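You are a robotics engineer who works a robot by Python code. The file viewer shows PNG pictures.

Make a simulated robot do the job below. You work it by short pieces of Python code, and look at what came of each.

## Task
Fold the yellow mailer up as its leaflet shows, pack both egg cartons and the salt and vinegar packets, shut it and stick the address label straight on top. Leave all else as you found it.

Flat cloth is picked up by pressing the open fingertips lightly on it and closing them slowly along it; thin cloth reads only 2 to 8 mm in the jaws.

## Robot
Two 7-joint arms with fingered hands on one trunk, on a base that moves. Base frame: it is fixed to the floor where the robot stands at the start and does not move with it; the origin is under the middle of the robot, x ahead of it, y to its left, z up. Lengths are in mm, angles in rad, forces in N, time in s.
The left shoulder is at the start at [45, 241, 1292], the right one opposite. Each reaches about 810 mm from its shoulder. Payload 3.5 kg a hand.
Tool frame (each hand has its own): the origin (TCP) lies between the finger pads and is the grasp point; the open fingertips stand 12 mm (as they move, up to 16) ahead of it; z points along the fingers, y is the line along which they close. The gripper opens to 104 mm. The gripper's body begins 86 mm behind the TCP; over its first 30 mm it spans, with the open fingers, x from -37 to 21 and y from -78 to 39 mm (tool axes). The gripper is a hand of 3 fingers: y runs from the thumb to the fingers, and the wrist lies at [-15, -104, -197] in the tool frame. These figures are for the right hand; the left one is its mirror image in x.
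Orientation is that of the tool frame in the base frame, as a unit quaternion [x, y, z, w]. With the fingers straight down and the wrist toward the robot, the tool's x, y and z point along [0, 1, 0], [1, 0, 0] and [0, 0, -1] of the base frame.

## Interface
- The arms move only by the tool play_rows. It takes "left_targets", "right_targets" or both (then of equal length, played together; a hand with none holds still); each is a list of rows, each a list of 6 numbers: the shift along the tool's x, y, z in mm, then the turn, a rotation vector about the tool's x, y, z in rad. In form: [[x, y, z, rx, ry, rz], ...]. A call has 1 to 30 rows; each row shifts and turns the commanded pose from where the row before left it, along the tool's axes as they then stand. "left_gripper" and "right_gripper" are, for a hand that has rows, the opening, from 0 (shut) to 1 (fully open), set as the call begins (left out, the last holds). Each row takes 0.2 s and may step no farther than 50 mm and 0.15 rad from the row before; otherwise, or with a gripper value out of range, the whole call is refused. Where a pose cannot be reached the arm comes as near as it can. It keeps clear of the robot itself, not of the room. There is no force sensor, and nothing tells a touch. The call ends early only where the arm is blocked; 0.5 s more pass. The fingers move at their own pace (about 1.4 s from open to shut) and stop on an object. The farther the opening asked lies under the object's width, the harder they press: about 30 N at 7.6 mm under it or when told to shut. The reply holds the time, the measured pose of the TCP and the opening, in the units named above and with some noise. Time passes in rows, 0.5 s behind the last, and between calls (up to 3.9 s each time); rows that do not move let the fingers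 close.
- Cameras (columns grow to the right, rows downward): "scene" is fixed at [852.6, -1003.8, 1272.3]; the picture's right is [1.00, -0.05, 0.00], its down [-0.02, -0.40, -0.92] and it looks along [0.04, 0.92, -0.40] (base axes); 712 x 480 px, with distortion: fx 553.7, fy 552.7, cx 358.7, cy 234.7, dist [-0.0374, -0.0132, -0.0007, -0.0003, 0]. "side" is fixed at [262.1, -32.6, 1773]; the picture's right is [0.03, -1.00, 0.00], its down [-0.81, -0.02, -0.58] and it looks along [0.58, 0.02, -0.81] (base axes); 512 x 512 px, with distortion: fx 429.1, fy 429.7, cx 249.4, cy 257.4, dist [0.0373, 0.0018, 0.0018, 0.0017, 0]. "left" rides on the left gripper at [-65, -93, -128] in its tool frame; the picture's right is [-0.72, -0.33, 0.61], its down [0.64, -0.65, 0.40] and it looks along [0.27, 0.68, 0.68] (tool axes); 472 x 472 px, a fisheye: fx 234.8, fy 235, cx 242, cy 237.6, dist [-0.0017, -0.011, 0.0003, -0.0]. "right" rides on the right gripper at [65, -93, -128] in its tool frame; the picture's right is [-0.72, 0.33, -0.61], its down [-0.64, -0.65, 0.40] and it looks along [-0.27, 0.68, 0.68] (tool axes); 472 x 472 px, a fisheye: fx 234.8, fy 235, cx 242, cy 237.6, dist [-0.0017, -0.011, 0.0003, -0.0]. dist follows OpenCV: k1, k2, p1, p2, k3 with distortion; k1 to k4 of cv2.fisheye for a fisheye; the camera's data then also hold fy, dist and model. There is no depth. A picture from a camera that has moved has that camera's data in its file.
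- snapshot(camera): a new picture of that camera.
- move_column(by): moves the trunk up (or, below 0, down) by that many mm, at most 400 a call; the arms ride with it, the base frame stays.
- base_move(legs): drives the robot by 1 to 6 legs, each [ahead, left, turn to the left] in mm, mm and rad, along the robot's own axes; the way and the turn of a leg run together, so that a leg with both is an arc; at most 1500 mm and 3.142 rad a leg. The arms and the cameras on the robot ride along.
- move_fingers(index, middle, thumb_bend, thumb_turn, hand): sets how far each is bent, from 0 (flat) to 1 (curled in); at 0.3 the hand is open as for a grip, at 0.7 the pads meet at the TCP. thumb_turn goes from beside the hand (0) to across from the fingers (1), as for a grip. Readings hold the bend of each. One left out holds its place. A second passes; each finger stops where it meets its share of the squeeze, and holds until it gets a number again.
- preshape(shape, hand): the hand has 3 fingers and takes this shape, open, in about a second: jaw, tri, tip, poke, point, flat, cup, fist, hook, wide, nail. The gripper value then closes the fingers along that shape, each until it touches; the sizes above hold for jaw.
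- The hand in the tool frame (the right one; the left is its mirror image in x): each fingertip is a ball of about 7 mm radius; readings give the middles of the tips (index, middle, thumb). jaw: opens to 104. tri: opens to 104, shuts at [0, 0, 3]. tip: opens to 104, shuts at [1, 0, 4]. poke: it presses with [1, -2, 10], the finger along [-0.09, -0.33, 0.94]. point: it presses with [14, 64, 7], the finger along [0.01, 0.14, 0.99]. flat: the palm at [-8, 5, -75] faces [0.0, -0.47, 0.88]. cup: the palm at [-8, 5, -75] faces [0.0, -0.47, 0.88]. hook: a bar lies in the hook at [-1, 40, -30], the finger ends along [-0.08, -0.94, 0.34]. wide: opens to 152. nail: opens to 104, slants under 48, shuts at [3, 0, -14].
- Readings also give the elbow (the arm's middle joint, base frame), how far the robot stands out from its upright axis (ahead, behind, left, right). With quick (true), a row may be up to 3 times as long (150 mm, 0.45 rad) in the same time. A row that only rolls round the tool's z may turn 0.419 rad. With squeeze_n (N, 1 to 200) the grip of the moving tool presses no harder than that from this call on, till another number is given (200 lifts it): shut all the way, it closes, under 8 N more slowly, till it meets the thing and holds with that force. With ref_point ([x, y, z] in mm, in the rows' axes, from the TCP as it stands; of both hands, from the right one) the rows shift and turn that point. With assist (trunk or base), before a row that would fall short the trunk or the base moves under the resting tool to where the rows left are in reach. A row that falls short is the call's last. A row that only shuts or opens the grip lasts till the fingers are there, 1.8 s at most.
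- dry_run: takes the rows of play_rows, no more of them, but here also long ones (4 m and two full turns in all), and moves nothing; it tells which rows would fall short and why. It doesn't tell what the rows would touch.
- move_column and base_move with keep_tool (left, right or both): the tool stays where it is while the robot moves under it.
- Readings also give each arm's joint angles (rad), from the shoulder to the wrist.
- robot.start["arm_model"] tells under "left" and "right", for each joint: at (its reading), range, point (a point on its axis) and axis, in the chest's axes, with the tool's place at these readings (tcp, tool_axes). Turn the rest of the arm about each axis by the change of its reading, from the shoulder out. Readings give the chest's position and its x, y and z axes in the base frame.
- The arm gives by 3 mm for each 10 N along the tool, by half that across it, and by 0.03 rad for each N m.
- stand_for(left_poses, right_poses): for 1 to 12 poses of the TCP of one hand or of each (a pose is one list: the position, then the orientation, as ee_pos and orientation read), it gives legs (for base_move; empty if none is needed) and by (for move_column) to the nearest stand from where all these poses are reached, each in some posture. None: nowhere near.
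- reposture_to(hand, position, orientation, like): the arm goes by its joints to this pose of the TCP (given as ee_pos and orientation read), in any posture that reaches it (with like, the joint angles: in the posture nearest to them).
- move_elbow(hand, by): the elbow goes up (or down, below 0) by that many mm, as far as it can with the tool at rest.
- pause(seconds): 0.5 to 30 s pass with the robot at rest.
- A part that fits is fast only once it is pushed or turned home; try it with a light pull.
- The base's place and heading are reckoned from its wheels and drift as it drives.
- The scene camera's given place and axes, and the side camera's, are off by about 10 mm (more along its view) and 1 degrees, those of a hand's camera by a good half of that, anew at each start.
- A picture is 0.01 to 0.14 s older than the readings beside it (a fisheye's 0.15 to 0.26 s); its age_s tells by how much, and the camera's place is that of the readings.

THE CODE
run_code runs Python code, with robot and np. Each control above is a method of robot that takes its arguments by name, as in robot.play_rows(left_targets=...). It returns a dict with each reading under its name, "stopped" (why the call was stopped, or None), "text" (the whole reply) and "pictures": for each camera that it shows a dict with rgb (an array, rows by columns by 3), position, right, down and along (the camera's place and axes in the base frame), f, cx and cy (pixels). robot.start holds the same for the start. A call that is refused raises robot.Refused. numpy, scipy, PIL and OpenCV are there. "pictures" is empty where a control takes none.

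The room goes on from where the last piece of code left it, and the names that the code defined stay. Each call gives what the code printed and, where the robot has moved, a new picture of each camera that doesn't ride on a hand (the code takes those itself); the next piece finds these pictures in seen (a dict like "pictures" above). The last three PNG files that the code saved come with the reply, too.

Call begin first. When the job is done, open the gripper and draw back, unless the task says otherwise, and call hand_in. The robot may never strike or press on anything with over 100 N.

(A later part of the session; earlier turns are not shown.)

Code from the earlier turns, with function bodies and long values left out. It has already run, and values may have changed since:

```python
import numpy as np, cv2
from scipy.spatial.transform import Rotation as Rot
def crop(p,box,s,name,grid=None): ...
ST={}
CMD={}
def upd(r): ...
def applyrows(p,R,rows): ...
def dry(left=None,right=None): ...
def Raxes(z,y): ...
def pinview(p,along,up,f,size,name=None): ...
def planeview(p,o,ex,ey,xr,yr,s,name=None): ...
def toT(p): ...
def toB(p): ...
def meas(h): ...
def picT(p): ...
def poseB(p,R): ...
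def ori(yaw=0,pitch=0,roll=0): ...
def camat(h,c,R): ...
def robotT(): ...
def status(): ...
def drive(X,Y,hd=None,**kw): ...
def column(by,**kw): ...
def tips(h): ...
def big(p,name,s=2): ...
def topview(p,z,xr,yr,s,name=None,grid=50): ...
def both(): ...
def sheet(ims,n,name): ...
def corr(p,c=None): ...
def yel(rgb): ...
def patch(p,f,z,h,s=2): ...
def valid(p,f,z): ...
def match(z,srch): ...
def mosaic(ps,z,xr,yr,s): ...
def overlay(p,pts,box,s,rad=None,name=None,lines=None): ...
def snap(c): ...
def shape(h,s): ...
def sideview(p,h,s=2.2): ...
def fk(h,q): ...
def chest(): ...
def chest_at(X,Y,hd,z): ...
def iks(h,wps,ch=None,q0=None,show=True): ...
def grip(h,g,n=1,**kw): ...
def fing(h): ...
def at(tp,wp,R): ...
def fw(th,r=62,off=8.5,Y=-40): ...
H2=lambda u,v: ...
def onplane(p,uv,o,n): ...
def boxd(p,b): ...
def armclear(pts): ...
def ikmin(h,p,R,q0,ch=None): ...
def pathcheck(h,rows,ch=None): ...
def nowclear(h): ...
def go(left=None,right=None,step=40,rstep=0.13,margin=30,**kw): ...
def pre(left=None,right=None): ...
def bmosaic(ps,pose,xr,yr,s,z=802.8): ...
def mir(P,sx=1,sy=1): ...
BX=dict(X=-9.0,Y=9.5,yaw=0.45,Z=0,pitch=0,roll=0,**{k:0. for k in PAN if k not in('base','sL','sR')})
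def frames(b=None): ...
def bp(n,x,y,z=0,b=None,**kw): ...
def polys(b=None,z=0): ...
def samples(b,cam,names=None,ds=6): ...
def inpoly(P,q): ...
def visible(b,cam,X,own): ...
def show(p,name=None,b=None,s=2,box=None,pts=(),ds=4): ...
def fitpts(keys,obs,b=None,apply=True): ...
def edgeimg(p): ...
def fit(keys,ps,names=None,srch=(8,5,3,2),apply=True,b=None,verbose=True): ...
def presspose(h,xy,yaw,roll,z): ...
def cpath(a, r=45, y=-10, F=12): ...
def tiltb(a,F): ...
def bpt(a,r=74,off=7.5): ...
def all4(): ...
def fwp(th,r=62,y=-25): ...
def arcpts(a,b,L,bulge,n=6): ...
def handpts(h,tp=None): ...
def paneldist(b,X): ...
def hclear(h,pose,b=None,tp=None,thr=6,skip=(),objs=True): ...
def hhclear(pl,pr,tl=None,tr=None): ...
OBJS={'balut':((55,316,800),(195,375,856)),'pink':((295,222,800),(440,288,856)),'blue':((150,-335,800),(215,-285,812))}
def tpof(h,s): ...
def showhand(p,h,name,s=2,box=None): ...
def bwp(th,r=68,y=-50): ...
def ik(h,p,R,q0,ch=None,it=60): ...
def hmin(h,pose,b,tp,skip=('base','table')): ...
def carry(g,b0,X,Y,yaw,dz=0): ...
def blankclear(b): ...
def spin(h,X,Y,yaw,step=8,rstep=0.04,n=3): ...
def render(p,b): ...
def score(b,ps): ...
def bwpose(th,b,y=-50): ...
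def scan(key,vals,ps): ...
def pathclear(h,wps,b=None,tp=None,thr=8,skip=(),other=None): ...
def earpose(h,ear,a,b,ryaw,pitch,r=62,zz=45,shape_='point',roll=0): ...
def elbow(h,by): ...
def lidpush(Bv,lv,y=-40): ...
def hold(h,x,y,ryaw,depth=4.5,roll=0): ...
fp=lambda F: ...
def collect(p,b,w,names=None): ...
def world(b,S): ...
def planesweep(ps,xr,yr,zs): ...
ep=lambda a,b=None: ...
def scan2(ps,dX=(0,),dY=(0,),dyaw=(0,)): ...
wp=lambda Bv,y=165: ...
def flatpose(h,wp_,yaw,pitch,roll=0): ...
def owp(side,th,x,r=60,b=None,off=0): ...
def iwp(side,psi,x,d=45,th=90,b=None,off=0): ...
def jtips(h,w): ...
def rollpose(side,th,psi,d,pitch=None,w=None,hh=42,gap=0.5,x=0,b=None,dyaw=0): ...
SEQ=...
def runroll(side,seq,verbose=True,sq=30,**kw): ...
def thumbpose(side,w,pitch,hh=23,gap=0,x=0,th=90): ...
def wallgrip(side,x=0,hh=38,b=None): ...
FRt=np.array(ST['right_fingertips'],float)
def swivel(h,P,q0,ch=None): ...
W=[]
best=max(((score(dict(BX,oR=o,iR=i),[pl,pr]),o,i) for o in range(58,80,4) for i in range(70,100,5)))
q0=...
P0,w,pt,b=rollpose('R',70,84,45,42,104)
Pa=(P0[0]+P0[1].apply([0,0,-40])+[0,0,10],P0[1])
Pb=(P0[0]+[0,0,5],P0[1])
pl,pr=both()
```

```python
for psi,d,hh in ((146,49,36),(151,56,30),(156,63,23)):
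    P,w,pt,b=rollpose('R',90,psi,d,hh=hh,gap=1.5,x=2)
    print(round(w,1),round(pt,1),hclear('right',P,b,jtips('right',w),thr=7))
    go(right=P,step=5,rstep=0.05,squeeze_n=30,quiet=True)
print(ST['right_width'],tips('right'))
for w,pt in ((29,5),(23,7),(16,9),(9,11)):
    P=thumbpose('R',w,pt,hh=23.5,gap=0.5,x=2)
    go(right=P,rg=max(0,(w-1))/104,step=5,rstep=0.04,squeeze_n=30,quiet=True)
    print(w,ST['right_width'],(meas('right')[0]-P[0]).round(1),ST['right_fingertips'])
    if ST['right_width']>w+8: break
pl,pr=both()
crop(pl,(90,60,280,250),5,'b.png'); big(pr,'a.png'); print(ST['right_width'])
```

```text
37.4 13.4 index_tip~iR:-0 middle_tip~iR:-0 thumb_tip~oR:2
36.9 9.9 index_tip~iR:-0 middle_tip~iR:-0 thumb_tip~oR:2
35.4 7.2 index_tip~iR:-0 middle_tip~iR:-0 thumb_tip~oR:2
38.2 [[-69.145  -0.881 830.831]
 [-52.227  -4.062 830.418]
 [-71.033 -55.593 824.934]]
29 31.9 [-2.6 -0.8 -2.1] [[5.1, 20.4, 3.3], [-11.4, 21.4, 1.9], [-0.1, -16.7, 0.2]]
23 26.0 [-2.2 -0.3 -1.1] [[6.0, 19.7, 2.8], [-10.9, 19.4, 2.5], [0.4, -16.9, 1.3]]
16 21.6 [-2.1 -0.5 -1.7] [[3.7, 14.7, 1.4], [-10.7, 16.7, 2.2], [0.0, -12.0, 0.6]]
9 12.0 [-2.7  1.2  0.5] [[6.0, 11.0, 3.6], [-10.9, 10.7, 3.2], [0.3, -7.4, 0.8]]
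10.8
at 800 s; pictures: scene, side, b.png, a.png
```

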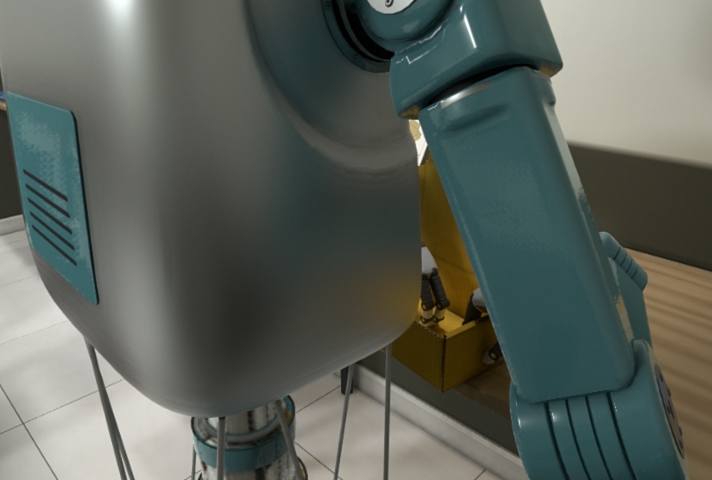

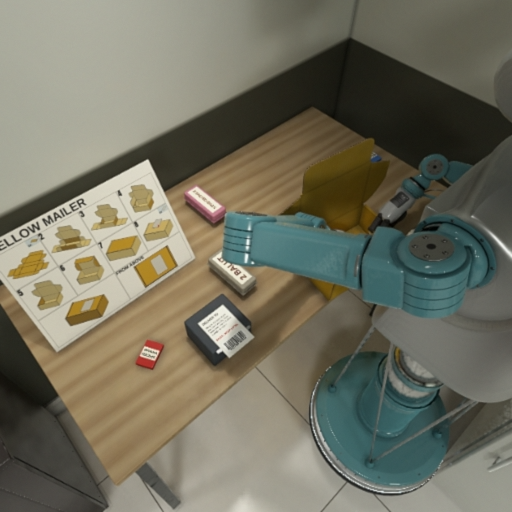

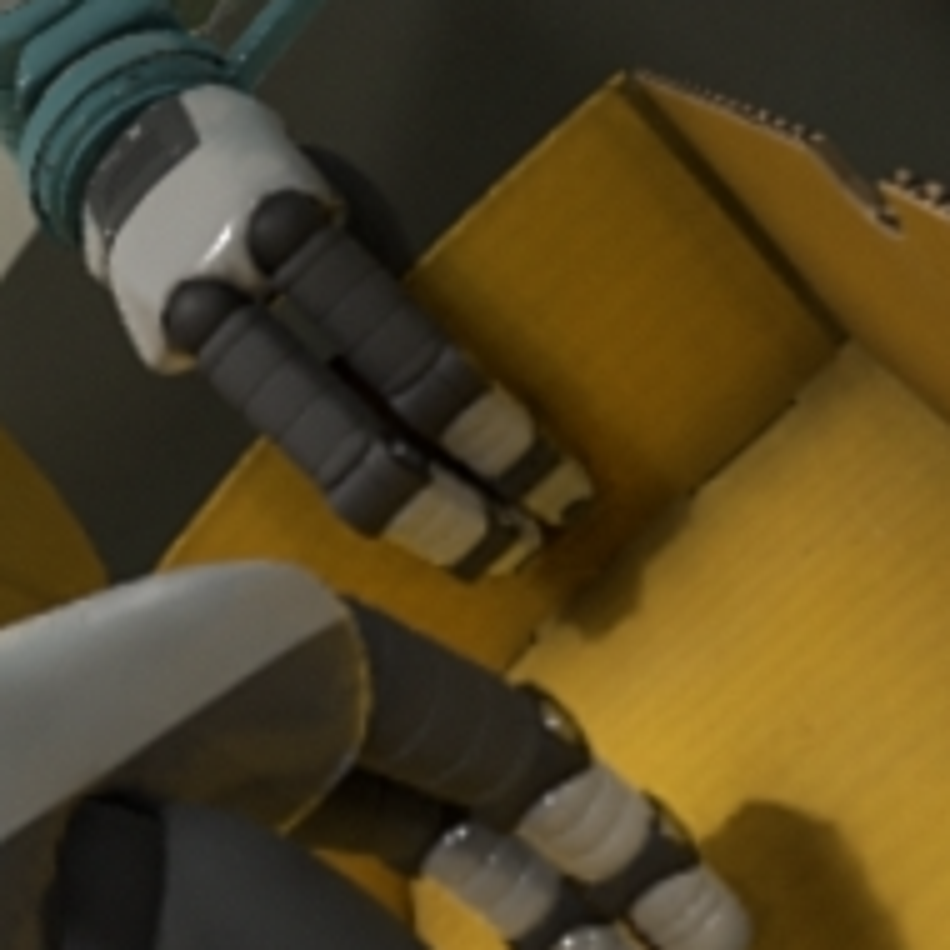

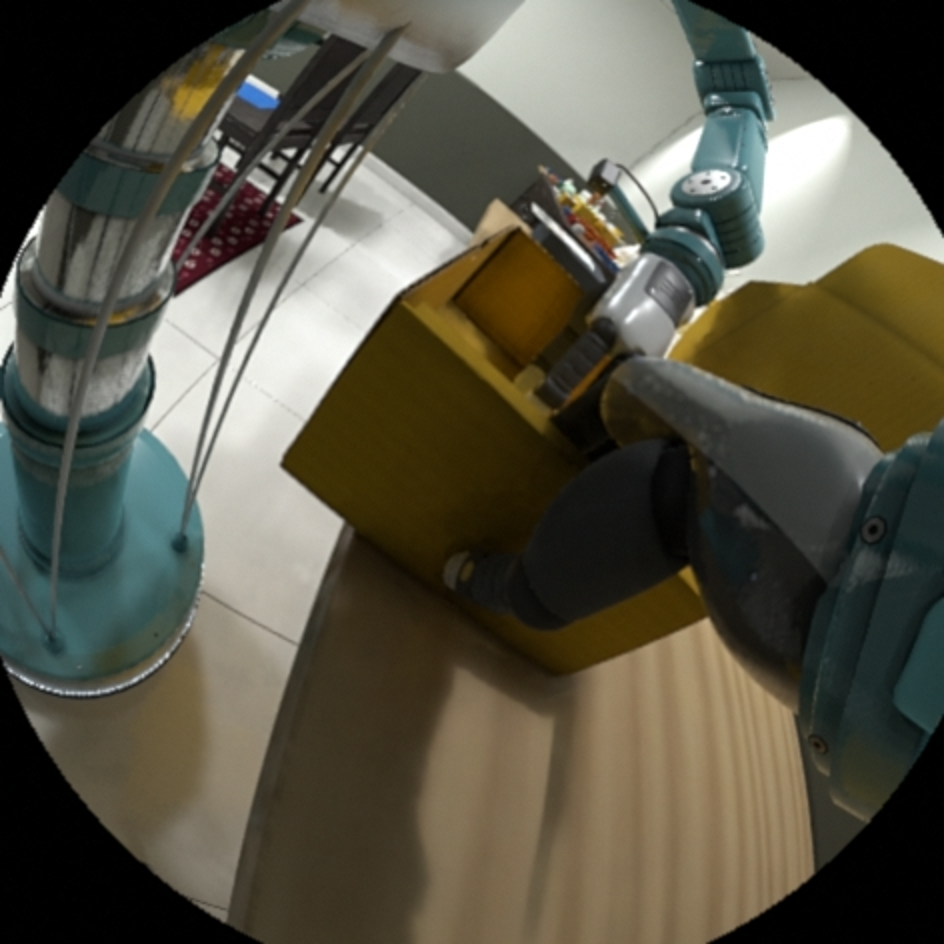

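```python
P=thumbpose('R',9,-2,hh=23.5,gap=0,x=2)
go(right=P,step=3,rstep=0.04,squeeze_n=30); upd(robot.pause(seconds=2)); print(ST['right_width'],ST['right_fingertips'])
q0_=snap('left')
grip('right',0.25,3); grip('right',0.55,4); 
p,R=CMD['right']; go(right=(p+[0,0,50],R),step=15)
pl,pr=both()
sheet([crop(q,(120,60,290,230),5,None) for q in (q0_,pl)],2,'b.png')
BX.update(oR=90,iR=180,eFR=90,eBR=90); fit(['X','Y','yaw','F','B','oR'],[pl,pr],srch=(4,3,2)); show(pr,'a.png')
```

```text
right at [-67.2 -39.2 829.8] err [-2.   0.9  2.3] rot [ 0.001 -0.005 -0.007] w 11.0
10.5 [[6.6, 11.0, 3.5], [-11.0, 11.0, 1.9], [0.0, -9.7, 2.0]]
right at [-67.8 -38.6 877.4] err [-2.7  1.5 -0.1] rot [-0.     0.    -0.009] w 55.8
{'X': -48.8, 'Y': 79.0, 'yaw': -8.4, 'F': 87.7, 'B': 87.4, 'oR': 91.2} n 1173 med 0.51
at 810 s; pictures: scene, side, b.png, a.png
```

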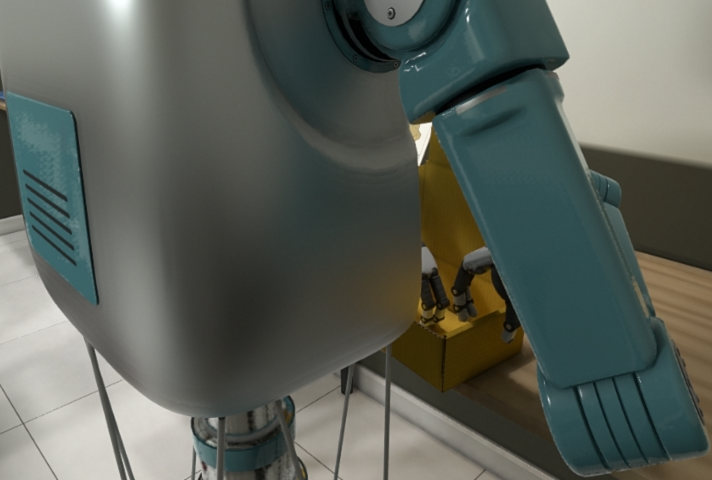

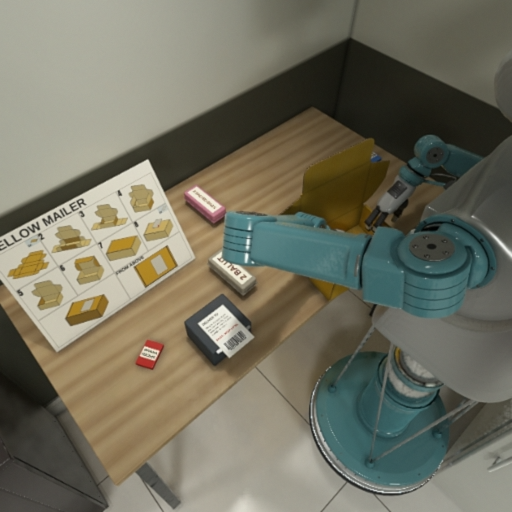

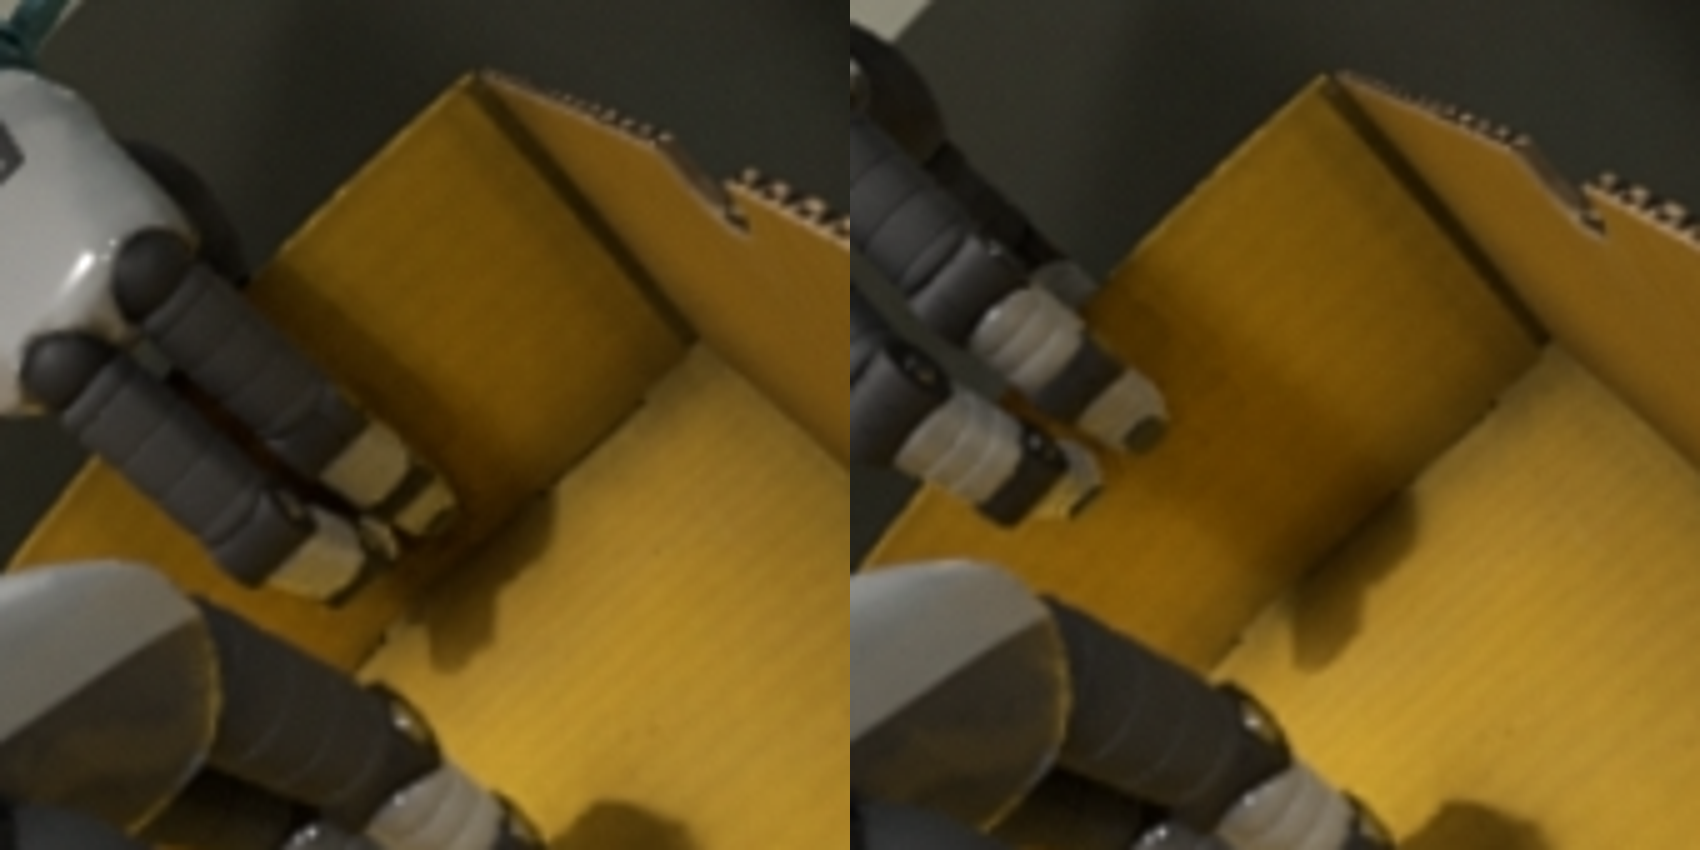

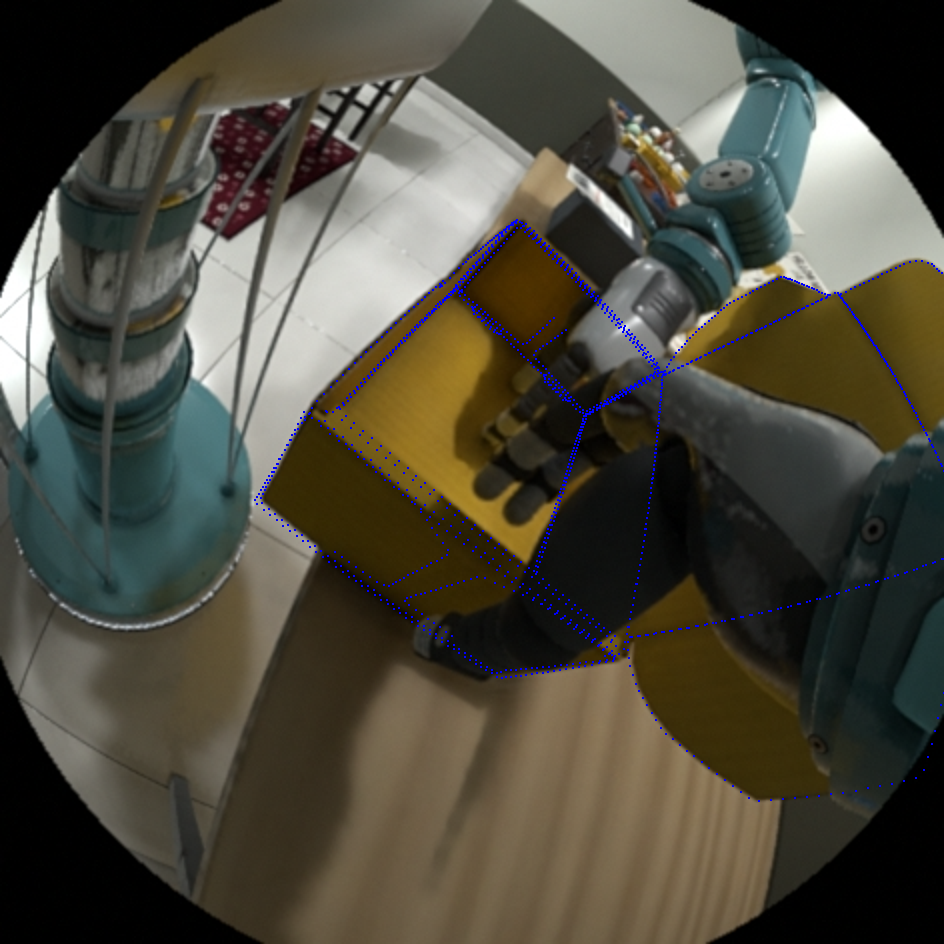

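```python
BX.update(oL=90,oR=90,iL=180,iR=180,eFL=90,eBL=90,eFR=90,eBR=90)
p,R=CMD['left']; GL=wallgrip('L'); GR=wallgrip('R')
W=[(p+[0,0,45],R),(p+[0,8,108],R),(GL[0]+[0,0,75],GL[1])]
pathclear('left',W,None,None,10,('base','table'),CMD['right']); pre(left=W)
go(left=W,step=22)
pl,pr=both()
fit(['X','Y','yaw','F','B','lid'],[pl,pr],srch=(4,3,2))
crop(pr,(200,110,360,240),6,'b.png')
GL=wallgrip('L'); GR=wallgrip('R')
go(left=GL,right=GR,step=15)
b0=dict(BX)
WL=[carry(GL,b0,b0['X']+(50-b0['X'])*t,b0['Y']+(10-b0['Y'])*t,b0['yaw']*(1-t)) for t in np.linspace(0.2,1,5)]
WR=[carry(GR,b0,b0['X']+(50-b0['X'])*t,b0['Y']+(10-b0['Y'])*t,b0['yaw']*(1-t)) for t in np.linspace(0.2,1,5)]
pre(left=WL,right=WR); print(blankclear(dict(BX,X=50,Y=10,yaw=0)))
```

```text
left path: [] other hand (52, 'middle', 'middle')
left ((144.889363201548, 'table'), np.float64(7.483201174457827e-13), array([ -76.,  527., 1259.]), array([ 1.6 ,  0.72, -2.13,  2.  ,  1.73, -0.49, -0.69]))
every row is in reach
left at [-32.6 197.5 919.3] err [-1.3 -0.4  0.5] rot [-0.003 -0.001  0.004] w 51.7
{'X': -48.1, 'Y': 79.3, 'yaw': -8.6, 'F': 87.6, 'B': 87.3, 'lid': -2.9} n 1224 med 0.5
left at [-30.6 197.4 843.9] err [-0.5 -0.8  0.1] rot [ 0.    -0.     0.007] w 51.7
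right at [-67.3 -38.  842.5] err [-1.2  1.5 -1.3] rot [-0.004 -0.    -0.004] w 55.8
left ((153.93416832413828, 'printer'), np.float64(7.359524964596197e-13), array([ -44.,  442., 1195.]), array([ 1.36,  0.41, -2.01,  1.48,  1.84, -0.45, -0.77]))
right ((159.17501546186793, 'table'), np.float64(4.1206120625736203e-13), array([-206., -283., 1045.]), array([ 0.39,  0.55, -0.39,  1.53,  1.23, -1.44, -1.28]))
every row is in reach
{'balut': 163, 'pink': 171, 'blue': 167, 'printer': 230, 'robot': 332}
at 815 s; pictures: scene, side, b.png
```

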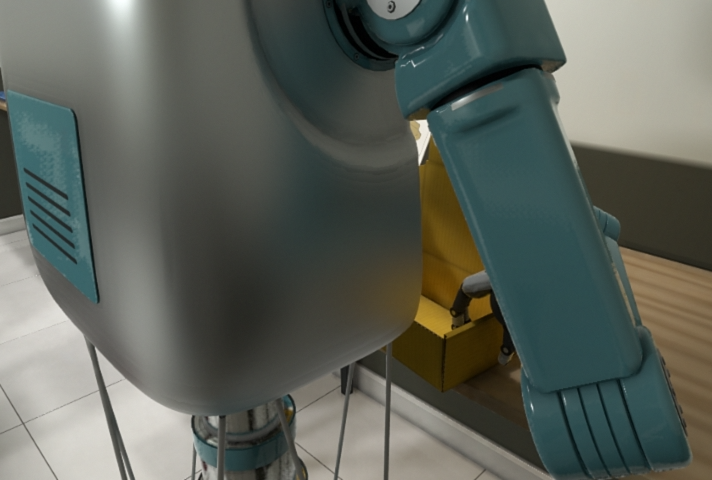

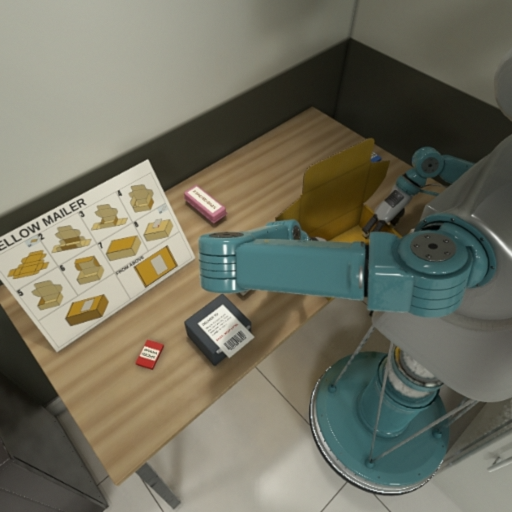

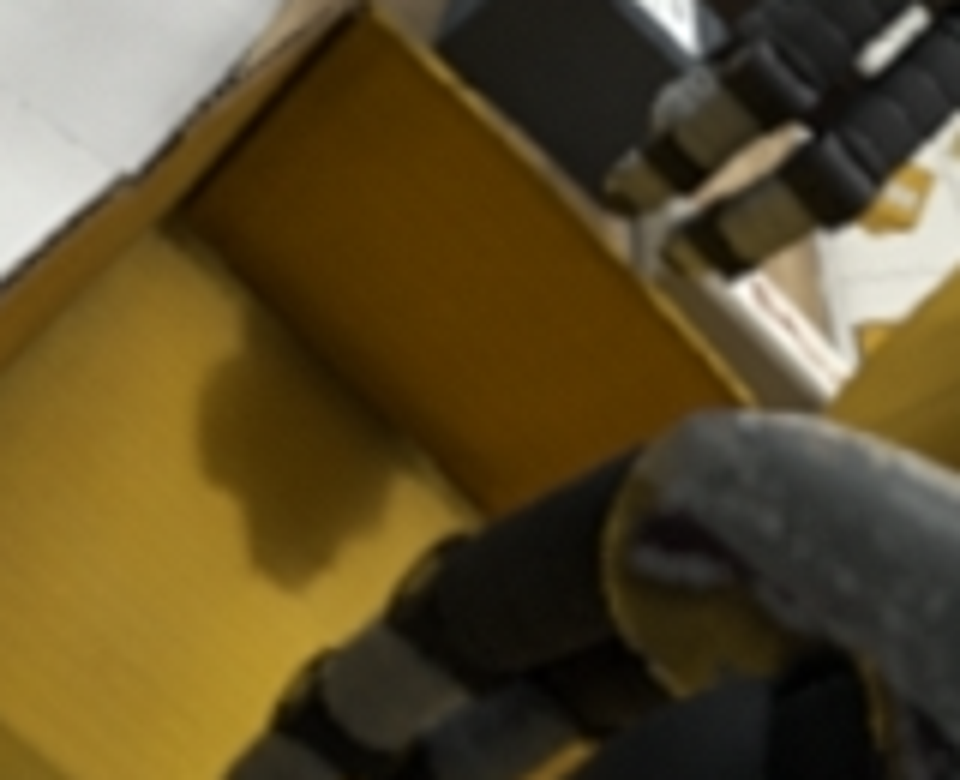

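```python
upd(robot.play_rows(left_targets=[[0]*6]*5,right_targets=[[0]*6]*5,left_gripper=0,right_gripper=0,squeeze_n=10))
print(ST['left_width'],ST['right_width'])
go(left=WL,right=WR,step=8,rstep=0.03)
upd(robot.play_rows(left_targets=[[0]*6]*4,right_targets=[[0]*6]*4,left_gripper=0.45,right_gripper=0.45))
pL,RL=CMD['left']; pR,RR=CMD['right']
go(left=[(pL+[0,0,45],RL),(pL+[-15,0,90],RL)],right=[(pR+[0,0,45],RR),(pR+[-15,0,90],RR)],step=20)
pl,pr=both(); BX.update(X=50,Y=10,yaw=0)
fit(['X','Y','yaw'],[pl,pr],srch=(8,6,4))
fit(['X','Y','yaw','F','B','lid','tuck','wL','wR'],[pl,pr],srch=(4,3,2))
sheet([show(pl,None),show(pr,None)],2,'a.png'); status()
```

```text
7.7 6.9
left at [ 50.  130.2 843. ] err [ 0.  -0.  -0.8] rot [ 0.    -0.     0.006] w 8.0
right at [  48.7 -108.2  843.4] err [-1.3  2.  -0.4] rot [-0.001  0.003 -0.003] w 7.5
left at [ 35.  130.3 932.4] err [-0.   0.1 -1.4] rot [ 0.001 -0.003  0.005] w 44.3
right at [  33.1 -109.2  934.3] err [-1.9  1.   0.5] rot [-0.002  0.001 -0.008] w 43.6
{'X': 48.9, 'Y': 8.4, 'yaw': 0.1} n 1310 med 0.99
{'X': 47.8, 'Y': 8.3, 'yaw': 0.1, 'F': 90.1, 'B': 84.8, 'lid': 0.6, 'tuck': -3.6, 'wL': -0.5, 'wR': -0.8} n 1275 med 0.5
t 827.4 robot -363 104 0.3 chest [-336.  106. 1286.]
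left [ 35.  130.3 932.1] z [-0.  0. -1.] y [ 0.01 -1.   -0.  ] w 44.3 elb [ -41.  468. 1260.] q [1.606, 0.487, -2.049, 1.768, 1.749, -0.483, -0.482]
right [  32.9 -109.2  934.4] z [-0. -0. -1.] y [ 0.01  1.   -0.  ] w 43.6 elb [-208. -309. 1057.] q [0.408, 0.63, -0.304, 1.82, 1.311, -1.606, -1.035]
at 827 s; pictures: scene, side, a.png
```

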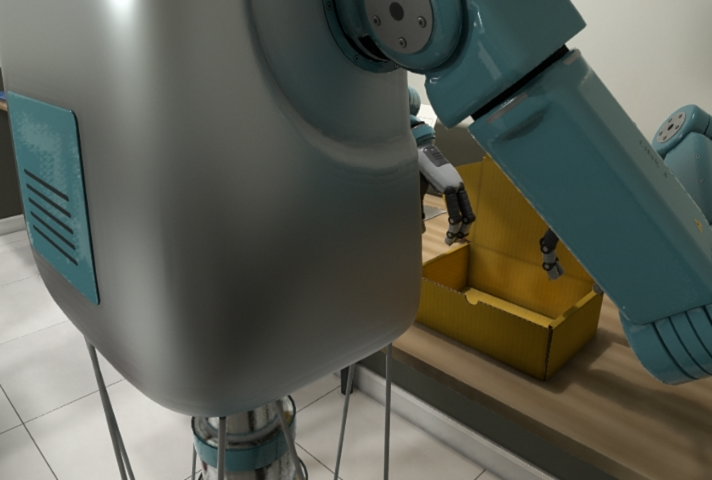

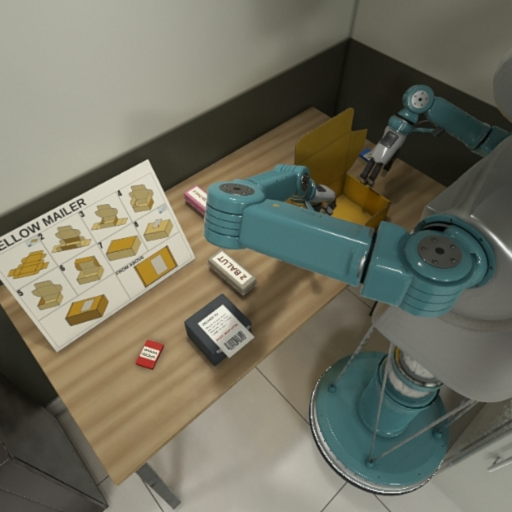

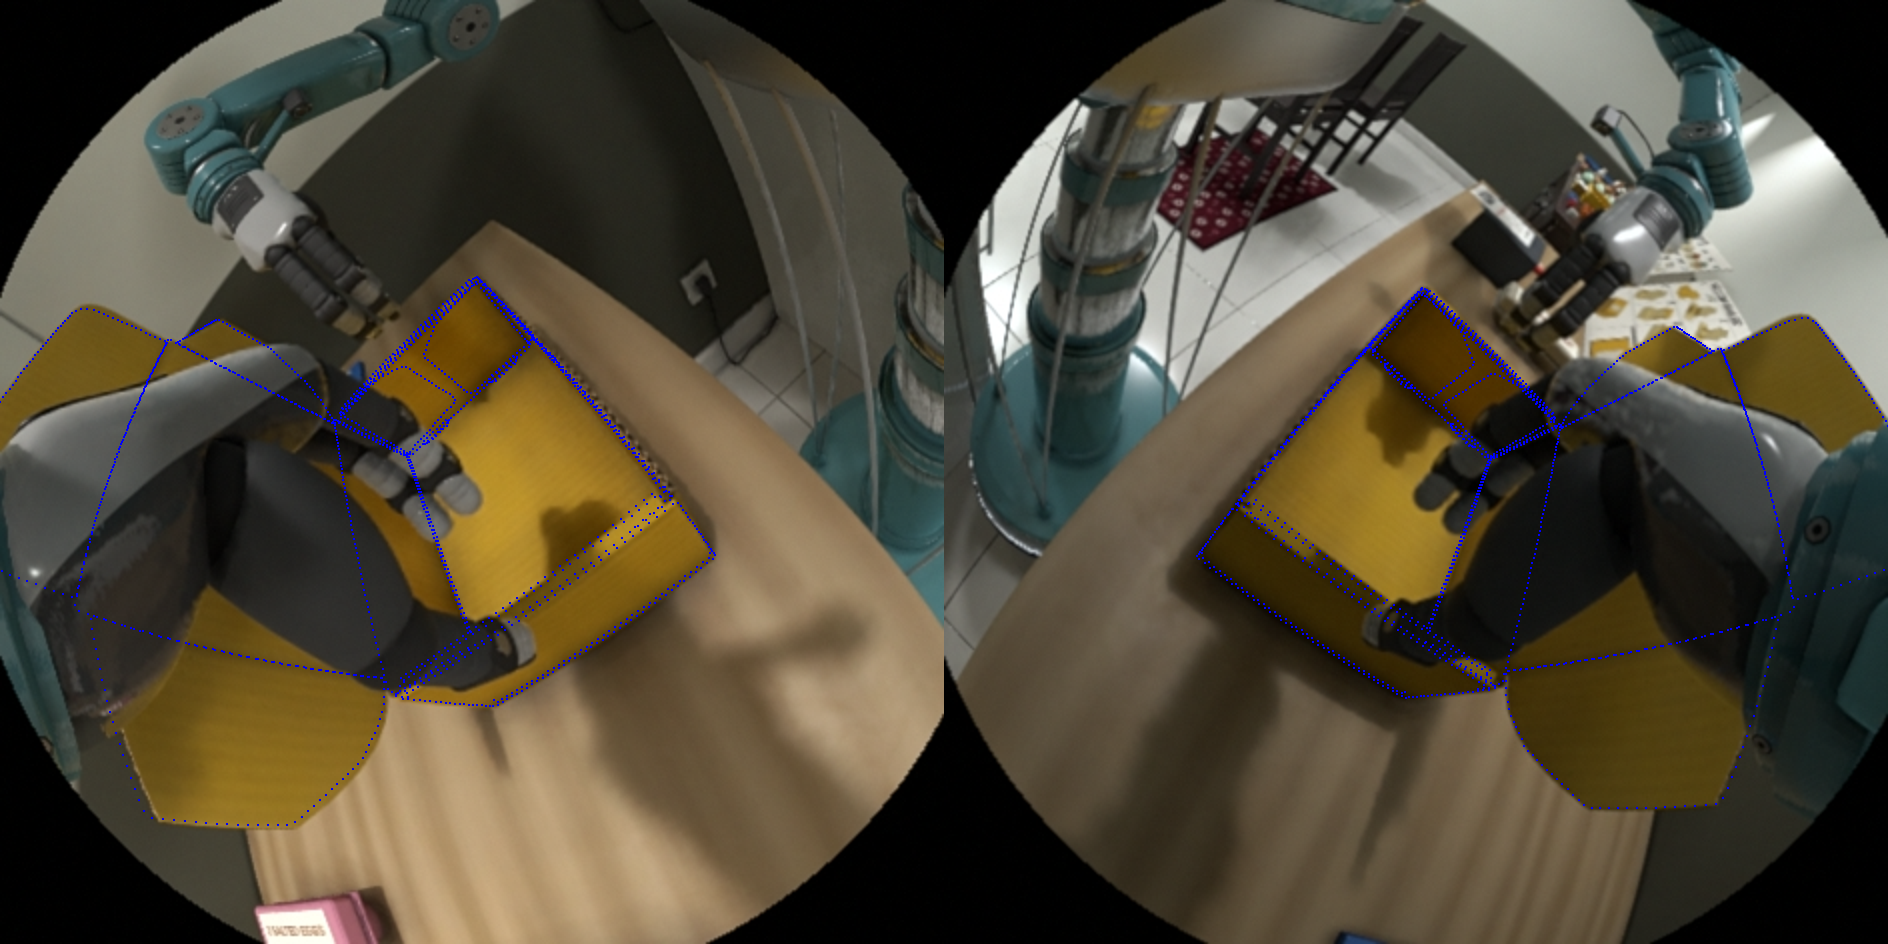

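```python
V=[]
for c,R in (((-10,370,1075),ori(-85,0)),((100,470,1090),ori(-75,0)),((20,640,1095),ori(-60,0))):
    P=camat('left',c,R); print(P[0].round()); pathclear('left',[P],None,None,25); 
    go(left=P,step=35,check=True); upd(robot.pause(seconds=0.6)); V.append(snap('left'))
sheet([crop(v,(0,0,472,472),1.35,None) for v in V],3,'a.png')
sheet([topview(v,852,(-100,460),(180,720),1.15) for v in V],3,'b.png')
```

```text
[ 63. 283. 947.]
left path: [] other hand (146, 'middle', 'middle')
left at [ 62.5 282.2 945.5] err [-0.3 -0.9 -1.5] rot [-0.003 -0.003  0.003] w 44.7
[187. 397. 962.]
left path: [] other hand (298, 'index', 'middle')
left at [187.  396.7 959.7] err [ 0.2 -0.3 -2.3] rot [-0.003  0.003  0.003] w 44.7
left clearance now (50.98407401073777, 'leaflet') [ -87.  544. 1244.]
[123. 592. 967.]
left path: [] other hand (438, 'index', 'middle')
left at [119.3 594.  965.3] err [-3.5  2.1 -1.7] rot [-0.004 -0.002  0.006] w 44.7
at 834 s; pictures: scene, side, a.png, b.png
```

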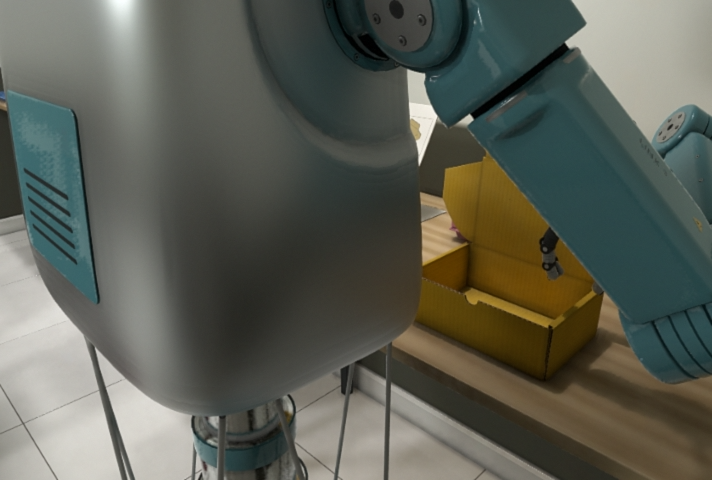

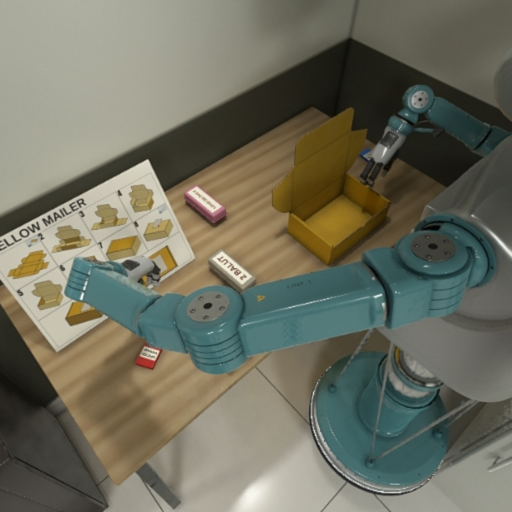

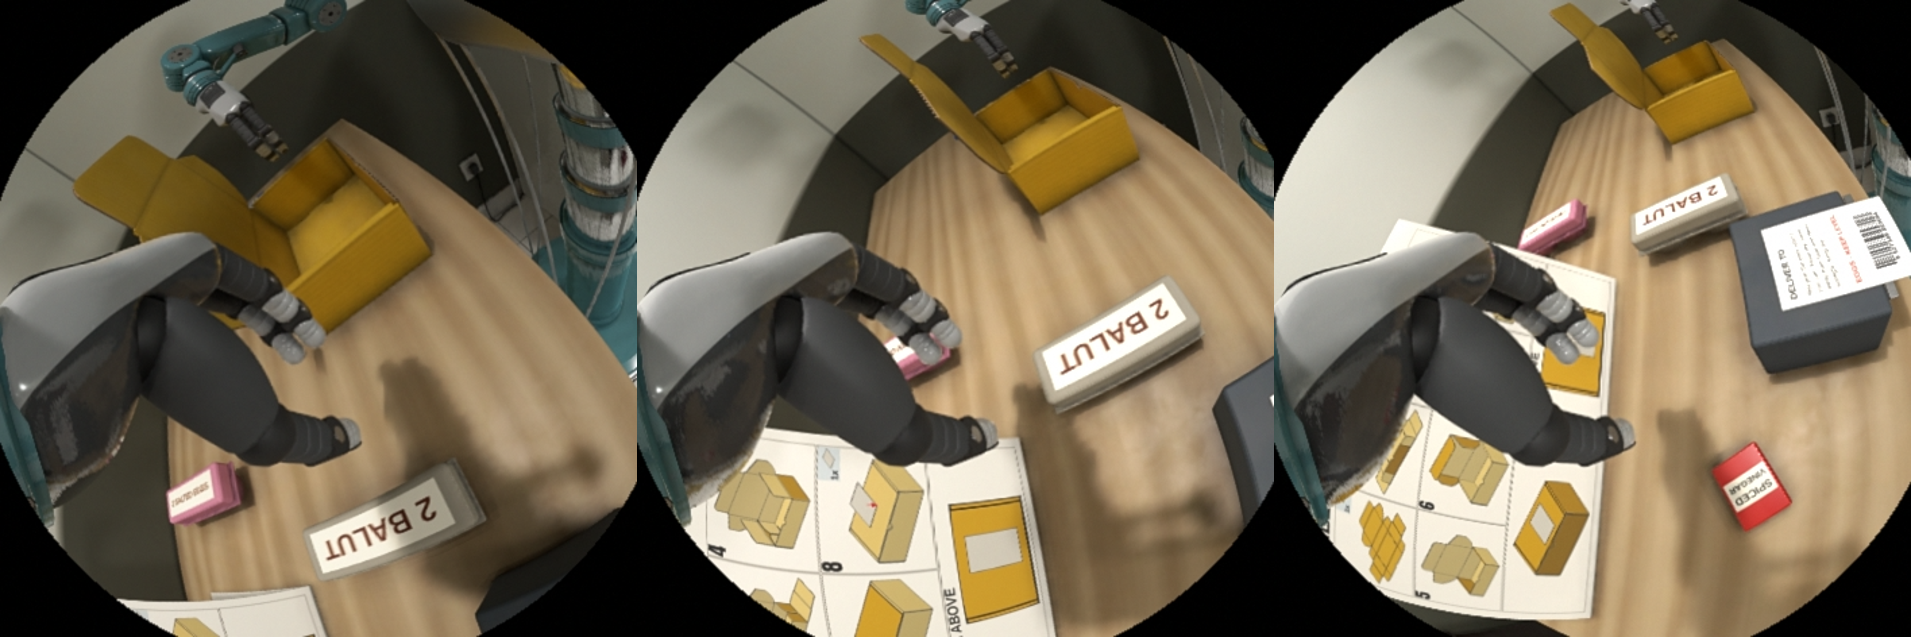

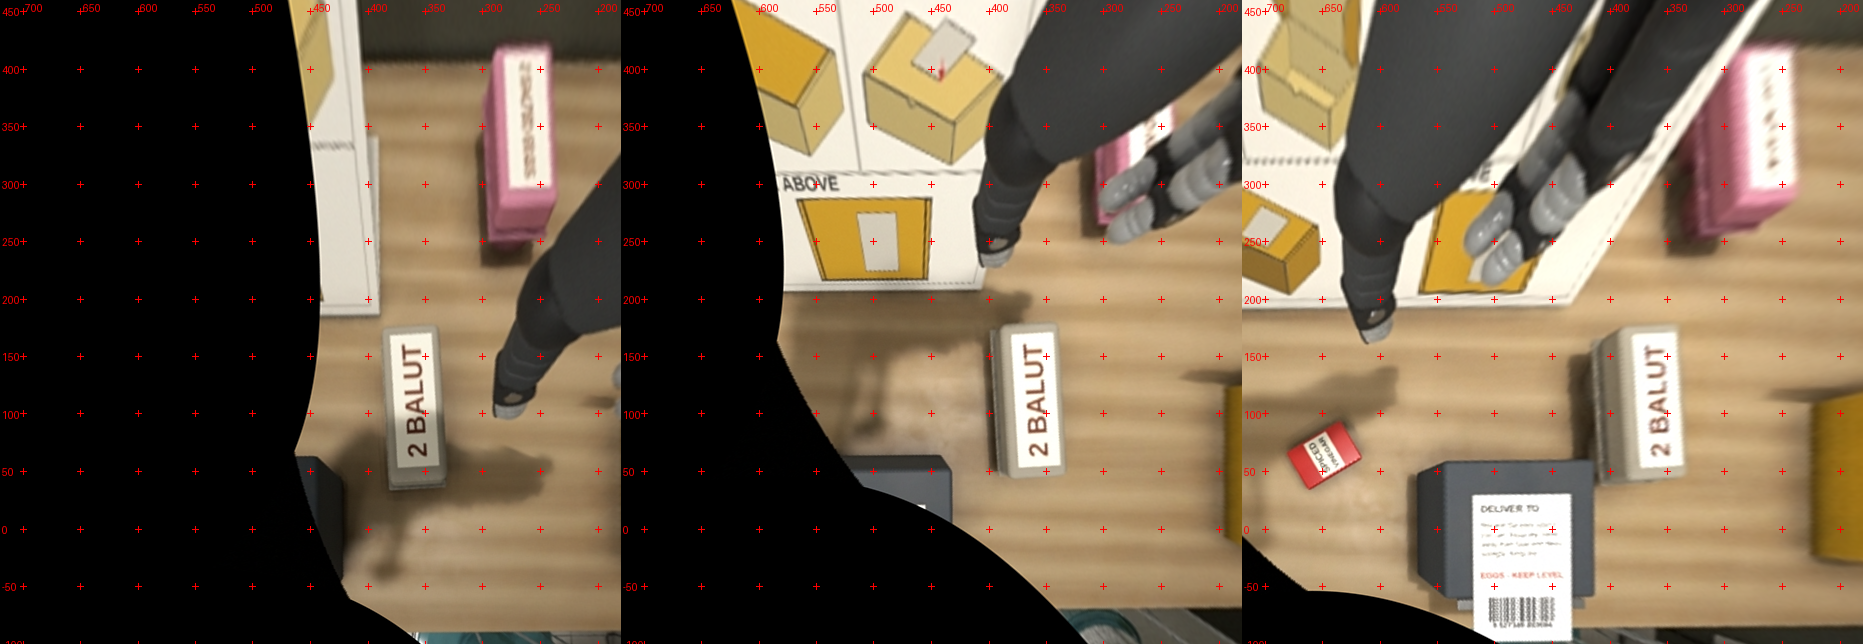

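```python
sheet([topview(v,853,(20,200),(300,420),4.5,grid=20) for v in V],3,'a.png')
sheet([crop(V[2],(170,120,360,200),5,None),crop(V[0],(110,325,300,405),5,None)],1,'b.png')
for yc,pt,zz in ((60,0,839),(60,-6,839),(60,-10,839),(-60,0,839),(-60,5,839)):
  for roll in (0,25):
    R=Rot.from_euler('y',-roll,degrees=True)*ori(BX['yaw']-90,pt); c=bp('base',5,yc); c[2]=zz
    P=at([0,0,3.5],c,R)
    print(yc,pt,roll,hclear('left',P,None,jtips('left',62),thr=20,skip=('table',)))
```

```text
60 0 0 thumb~iL:-3 thumb~sL:-1 thumb_d~iL:2 thumb~eBL:4 thumb~eFL:4 thumb~oL:5 thumb_d~eBL:7 thumb_d~eFL:9 thumb_tip~iL:9 thumb_d~oL:10 thumb_tip~eBL:12 thumb_tip~eFL:15 thumb_tip~oL:16
60 0 25 thumb~iL:-3 thumb~sL:-2 thumb~eFL:1 thumb_d~iL:2 thumb~oL:4 thumb_d~eFL:6 thumb_tip~iL:9 thumb_d~eBL:9 thumb_d~oL:10 thumb~eBL:12 thumb_tip~eBL:12 thumb_tip~eFL:15 thumb_tip~oL:16
60 -6 0 thumb~iL:1 thumb~sL:3 thumb_d~iL:4 thumb~eBL:7 thumb~eFL:7 thumb_d~eBL:8 thumb~oL:9 thumb_tip~iL:9 thumb_d~eFL:10 thumb_d~oL:11 thumb_tip~eBL:13 thumb_tip~eFL:15 thumb_tip~oL:16
60 -6 25 thumb~iL:1 thumb~sL:4 thumb_d~iL:4 thumb~eFL:5 thumb_d~eFL:8 thumb~oL:9 thumb_tip~iL:9 thumb_d~oL:11 thumb_d~eBL:12 thumb_tip~eBL:13 thumb_tip~eFL:14 thumb~eBL:15 thumb_tip~oL:16
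60 -10 0 thumb~iL:3 thumb_d~iL:5 thumb~sL:6 thumb~eBL:9 thumb_tip~iL:9 thumb_d~eBL:10 thumb~eFL:10 thumb~oL:11 thumb_d~eFL:11 thumb_d~oL:13 thumb_tip~eBL:13 thumb_tip~eFL:15 thumb_tip~oL:17 thumb_d~sL:19
60 -10 25 thumb~iL:3 thumb_d~iL:5 thumb~sL:6 thumb~eFL:7 thumb_d~eFL:9 thumb_tip~iL:9 thumb~oL:11 thumb_d~oL:13 thumb_tip~eBL:14 thumb_d~eBL:14 thumb_tip~eFL:14 thumb_tip~oL:17 thumb~eBL:18
-60 0 0 middle~iR:-3 index~iR:-1 middle~sR:0 middle~eBR:0 index~sR:2 middle_d~iR:2 index_d~iR:4 middle~oR:4 index~eFR:4 middle_d~eBR:6 index~oR:7 index_d~eFR:8 index~eBR:8 middle_d~oR:10 index_d~eBR:10 middle_tip~iR:10 index_tip~iR:10 index_d~oR:11 middle_tip~eBR:14 index_tip~eFR:14 middle~eFR:15 index_tip~eBR:16 middle_d~eFR:17 middle_tip~oR:18 index_tip~oR:18
-60 0 25 middle~iR:-3 index~iR:-1 middle~sR:-0 index~sR:2 middle_d~iR:2 middle~eBR:3 index~eFR:3 index_d~iR:4 middle~oR:4 middle_d~eBR:6 middle~eFR:6 index~oR:7 index_d~eFR:7 middle_d~oR:10 middle_tip~iR:10 index_tip~iR:10 index_d~oR:11 index_d~eBR:12 middle_d~eFR:12 middle_tip~eBR:14 index_tip~eFR:14 index~eBR:15 index_tip~eBR:15 middle_tip~oR:18 index_tip~oR:18
-60 5 0 middle~iR:0 middle~sR:2 index~iR:2 middle_d~iR:3 middle~eBR:4 index~sR:4 index_d~iR:5 index~eFR:7 middle_d~eBR:7 middle~oR:8 index_d~eFR:9 index~eBR:10 index~oR:10 middle_tip~iR:10 index_tip~iR:10 middle_d~oR:11 index_d~eBR:11 index_d~oR:12 middle_tip~eBR:14 index_tip~eFR:14 index_tip~eBR:16 middle~eFR:16 middle_d~eFR:18 middle_tip~oR:18 index_tip~oR:18
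-60 5 25 middle~iR:0 middle~sR:1 index~iR:2 middle_d~iR:3 index_d~iR:5 middle~eBR:6 index~eFR:6 index~sR:6 middle_d~eBR:7 middle~eFR:7 middle~oR:8 index_d~eFR:8 index~oR:10 middle_tip~iR:10 index_tip~iR:11 middle_d~oR:11 middle_d~eFR:12 index_d~oR:12 middle_tip~eBR:14 index_d~eBR:14 index_tip~eFR:14 index_tip~eBR:16 index~eBR:17 middle_tip~oR:18 index_tip~oR:18 middle_d~sR:20
at 834 s; pictures: a.png, b.png
```

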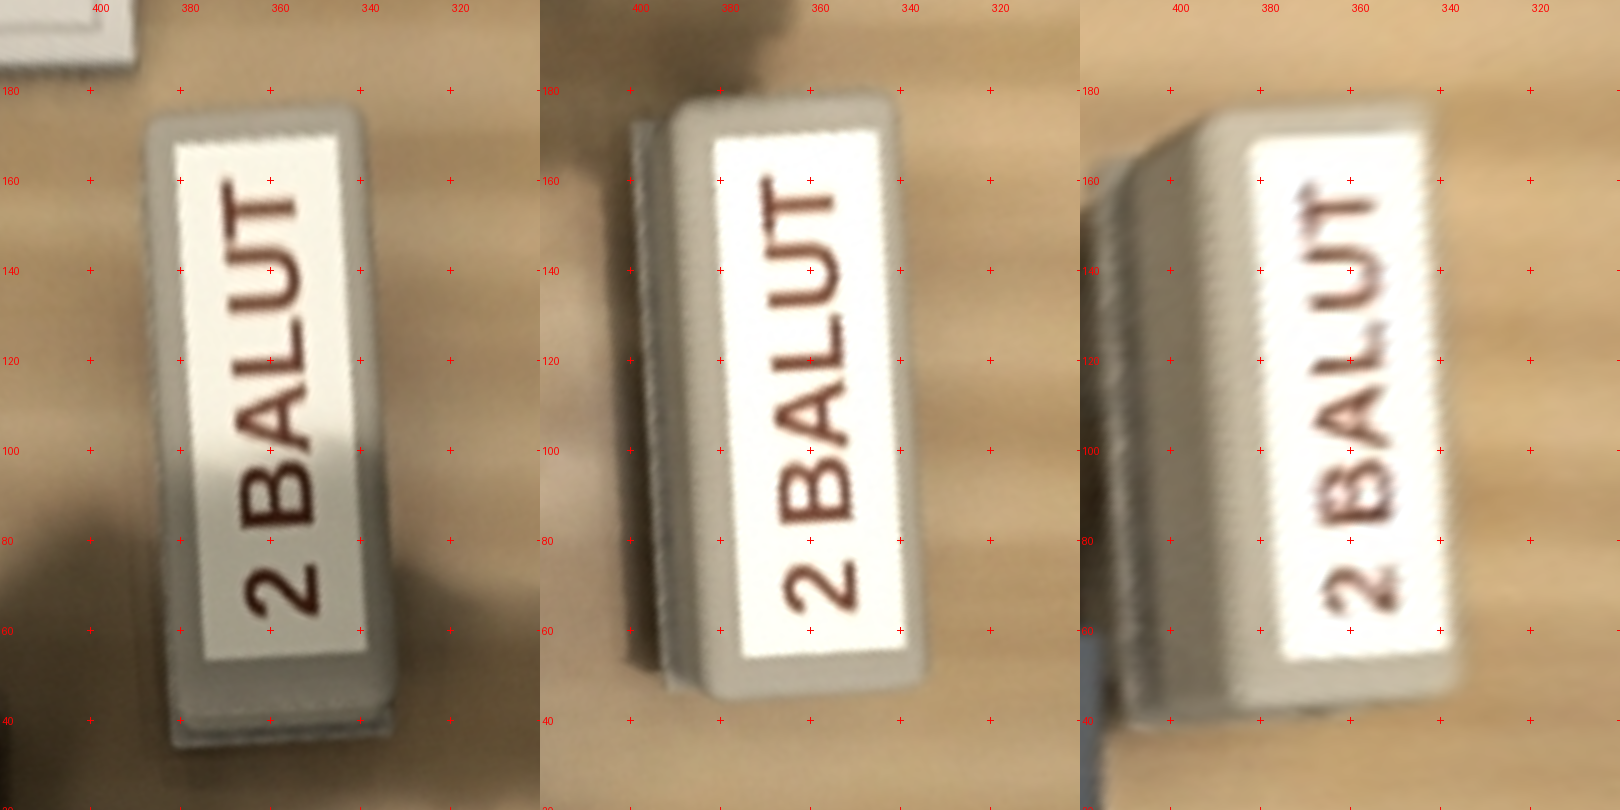

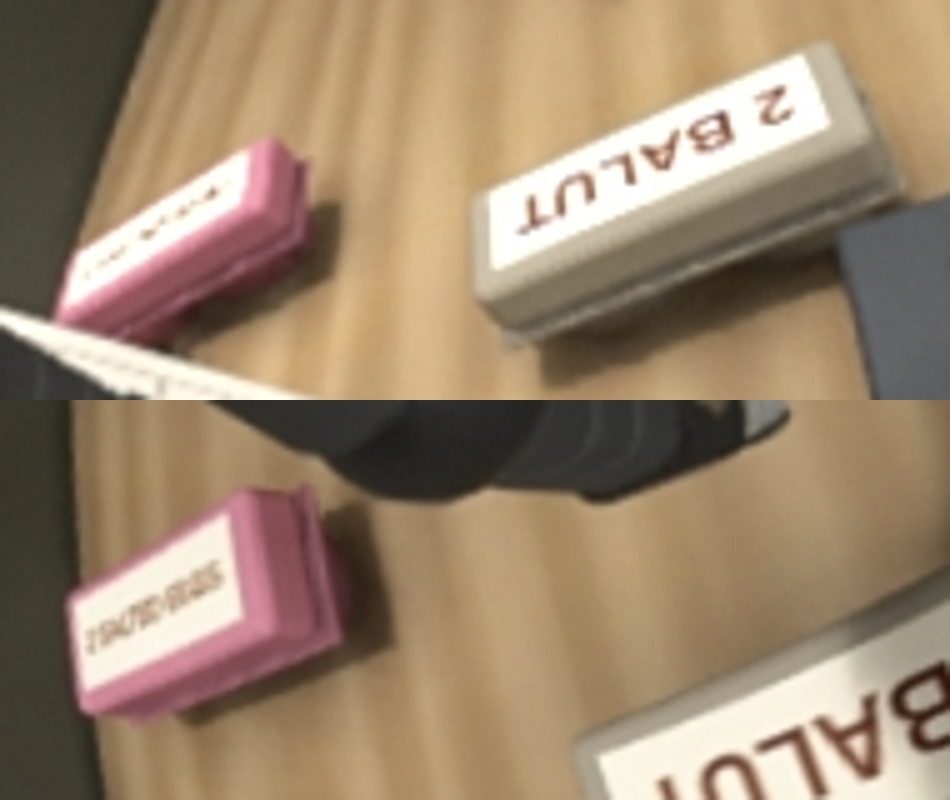

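```python
OBJS['balut']=((42,332,800),(182,388,853))
CB=np.array([112,360,838.]); RB=ori(-86.8,-7)
GB=at([0,0,3.5],CB,RB)
W=[(GB[0]+[0,30,130],RB),(GB[0]+[0,0,60],RB)]
pathclear('left',W,None,jtips('left',78),20); pre(left=W+[GB])
go(left=W,step=35,lg=0.75)
go(left=GB,step=12)
pl=snap('left'); upd(robot.pause(seconds=0.5)); pl=snap('left')
sheet([show(pl,None,pts=tips('left')),topview(pl,853,(10,210),(260,460),4.72,grid=20)],2,'a.png'); print(tips('left'))
```

```text
left path: [('thumb_tip~printer', 17.0)] other hand (365, 'index', 'middle')
left ((77.24673904605959, 'leaflet'), np.float64(6.773542770801926e-13), array([ -97.,  535., 1195.]), array([ 1.28,  0.76, -1.8 ,  1.23,  2.07, -0.82, -1.36]))
every row is in reach
left at [110.1 360.3 900.9] err [-1.9  0.7 -0.6] rot [-0.002  0.     0.01 ] w 80.3
left at [109.6 359.8 838.7] err [-2.4  0.2 -2.8] rot [-0.002  0.     0.01 ] w 80.3
[[106.572 313.022 829.82 ]
 [123.778 315.009 829.412]
 [106.087 405.857 841.506]]
at 838 s; pictures: scene, side, a.png
```

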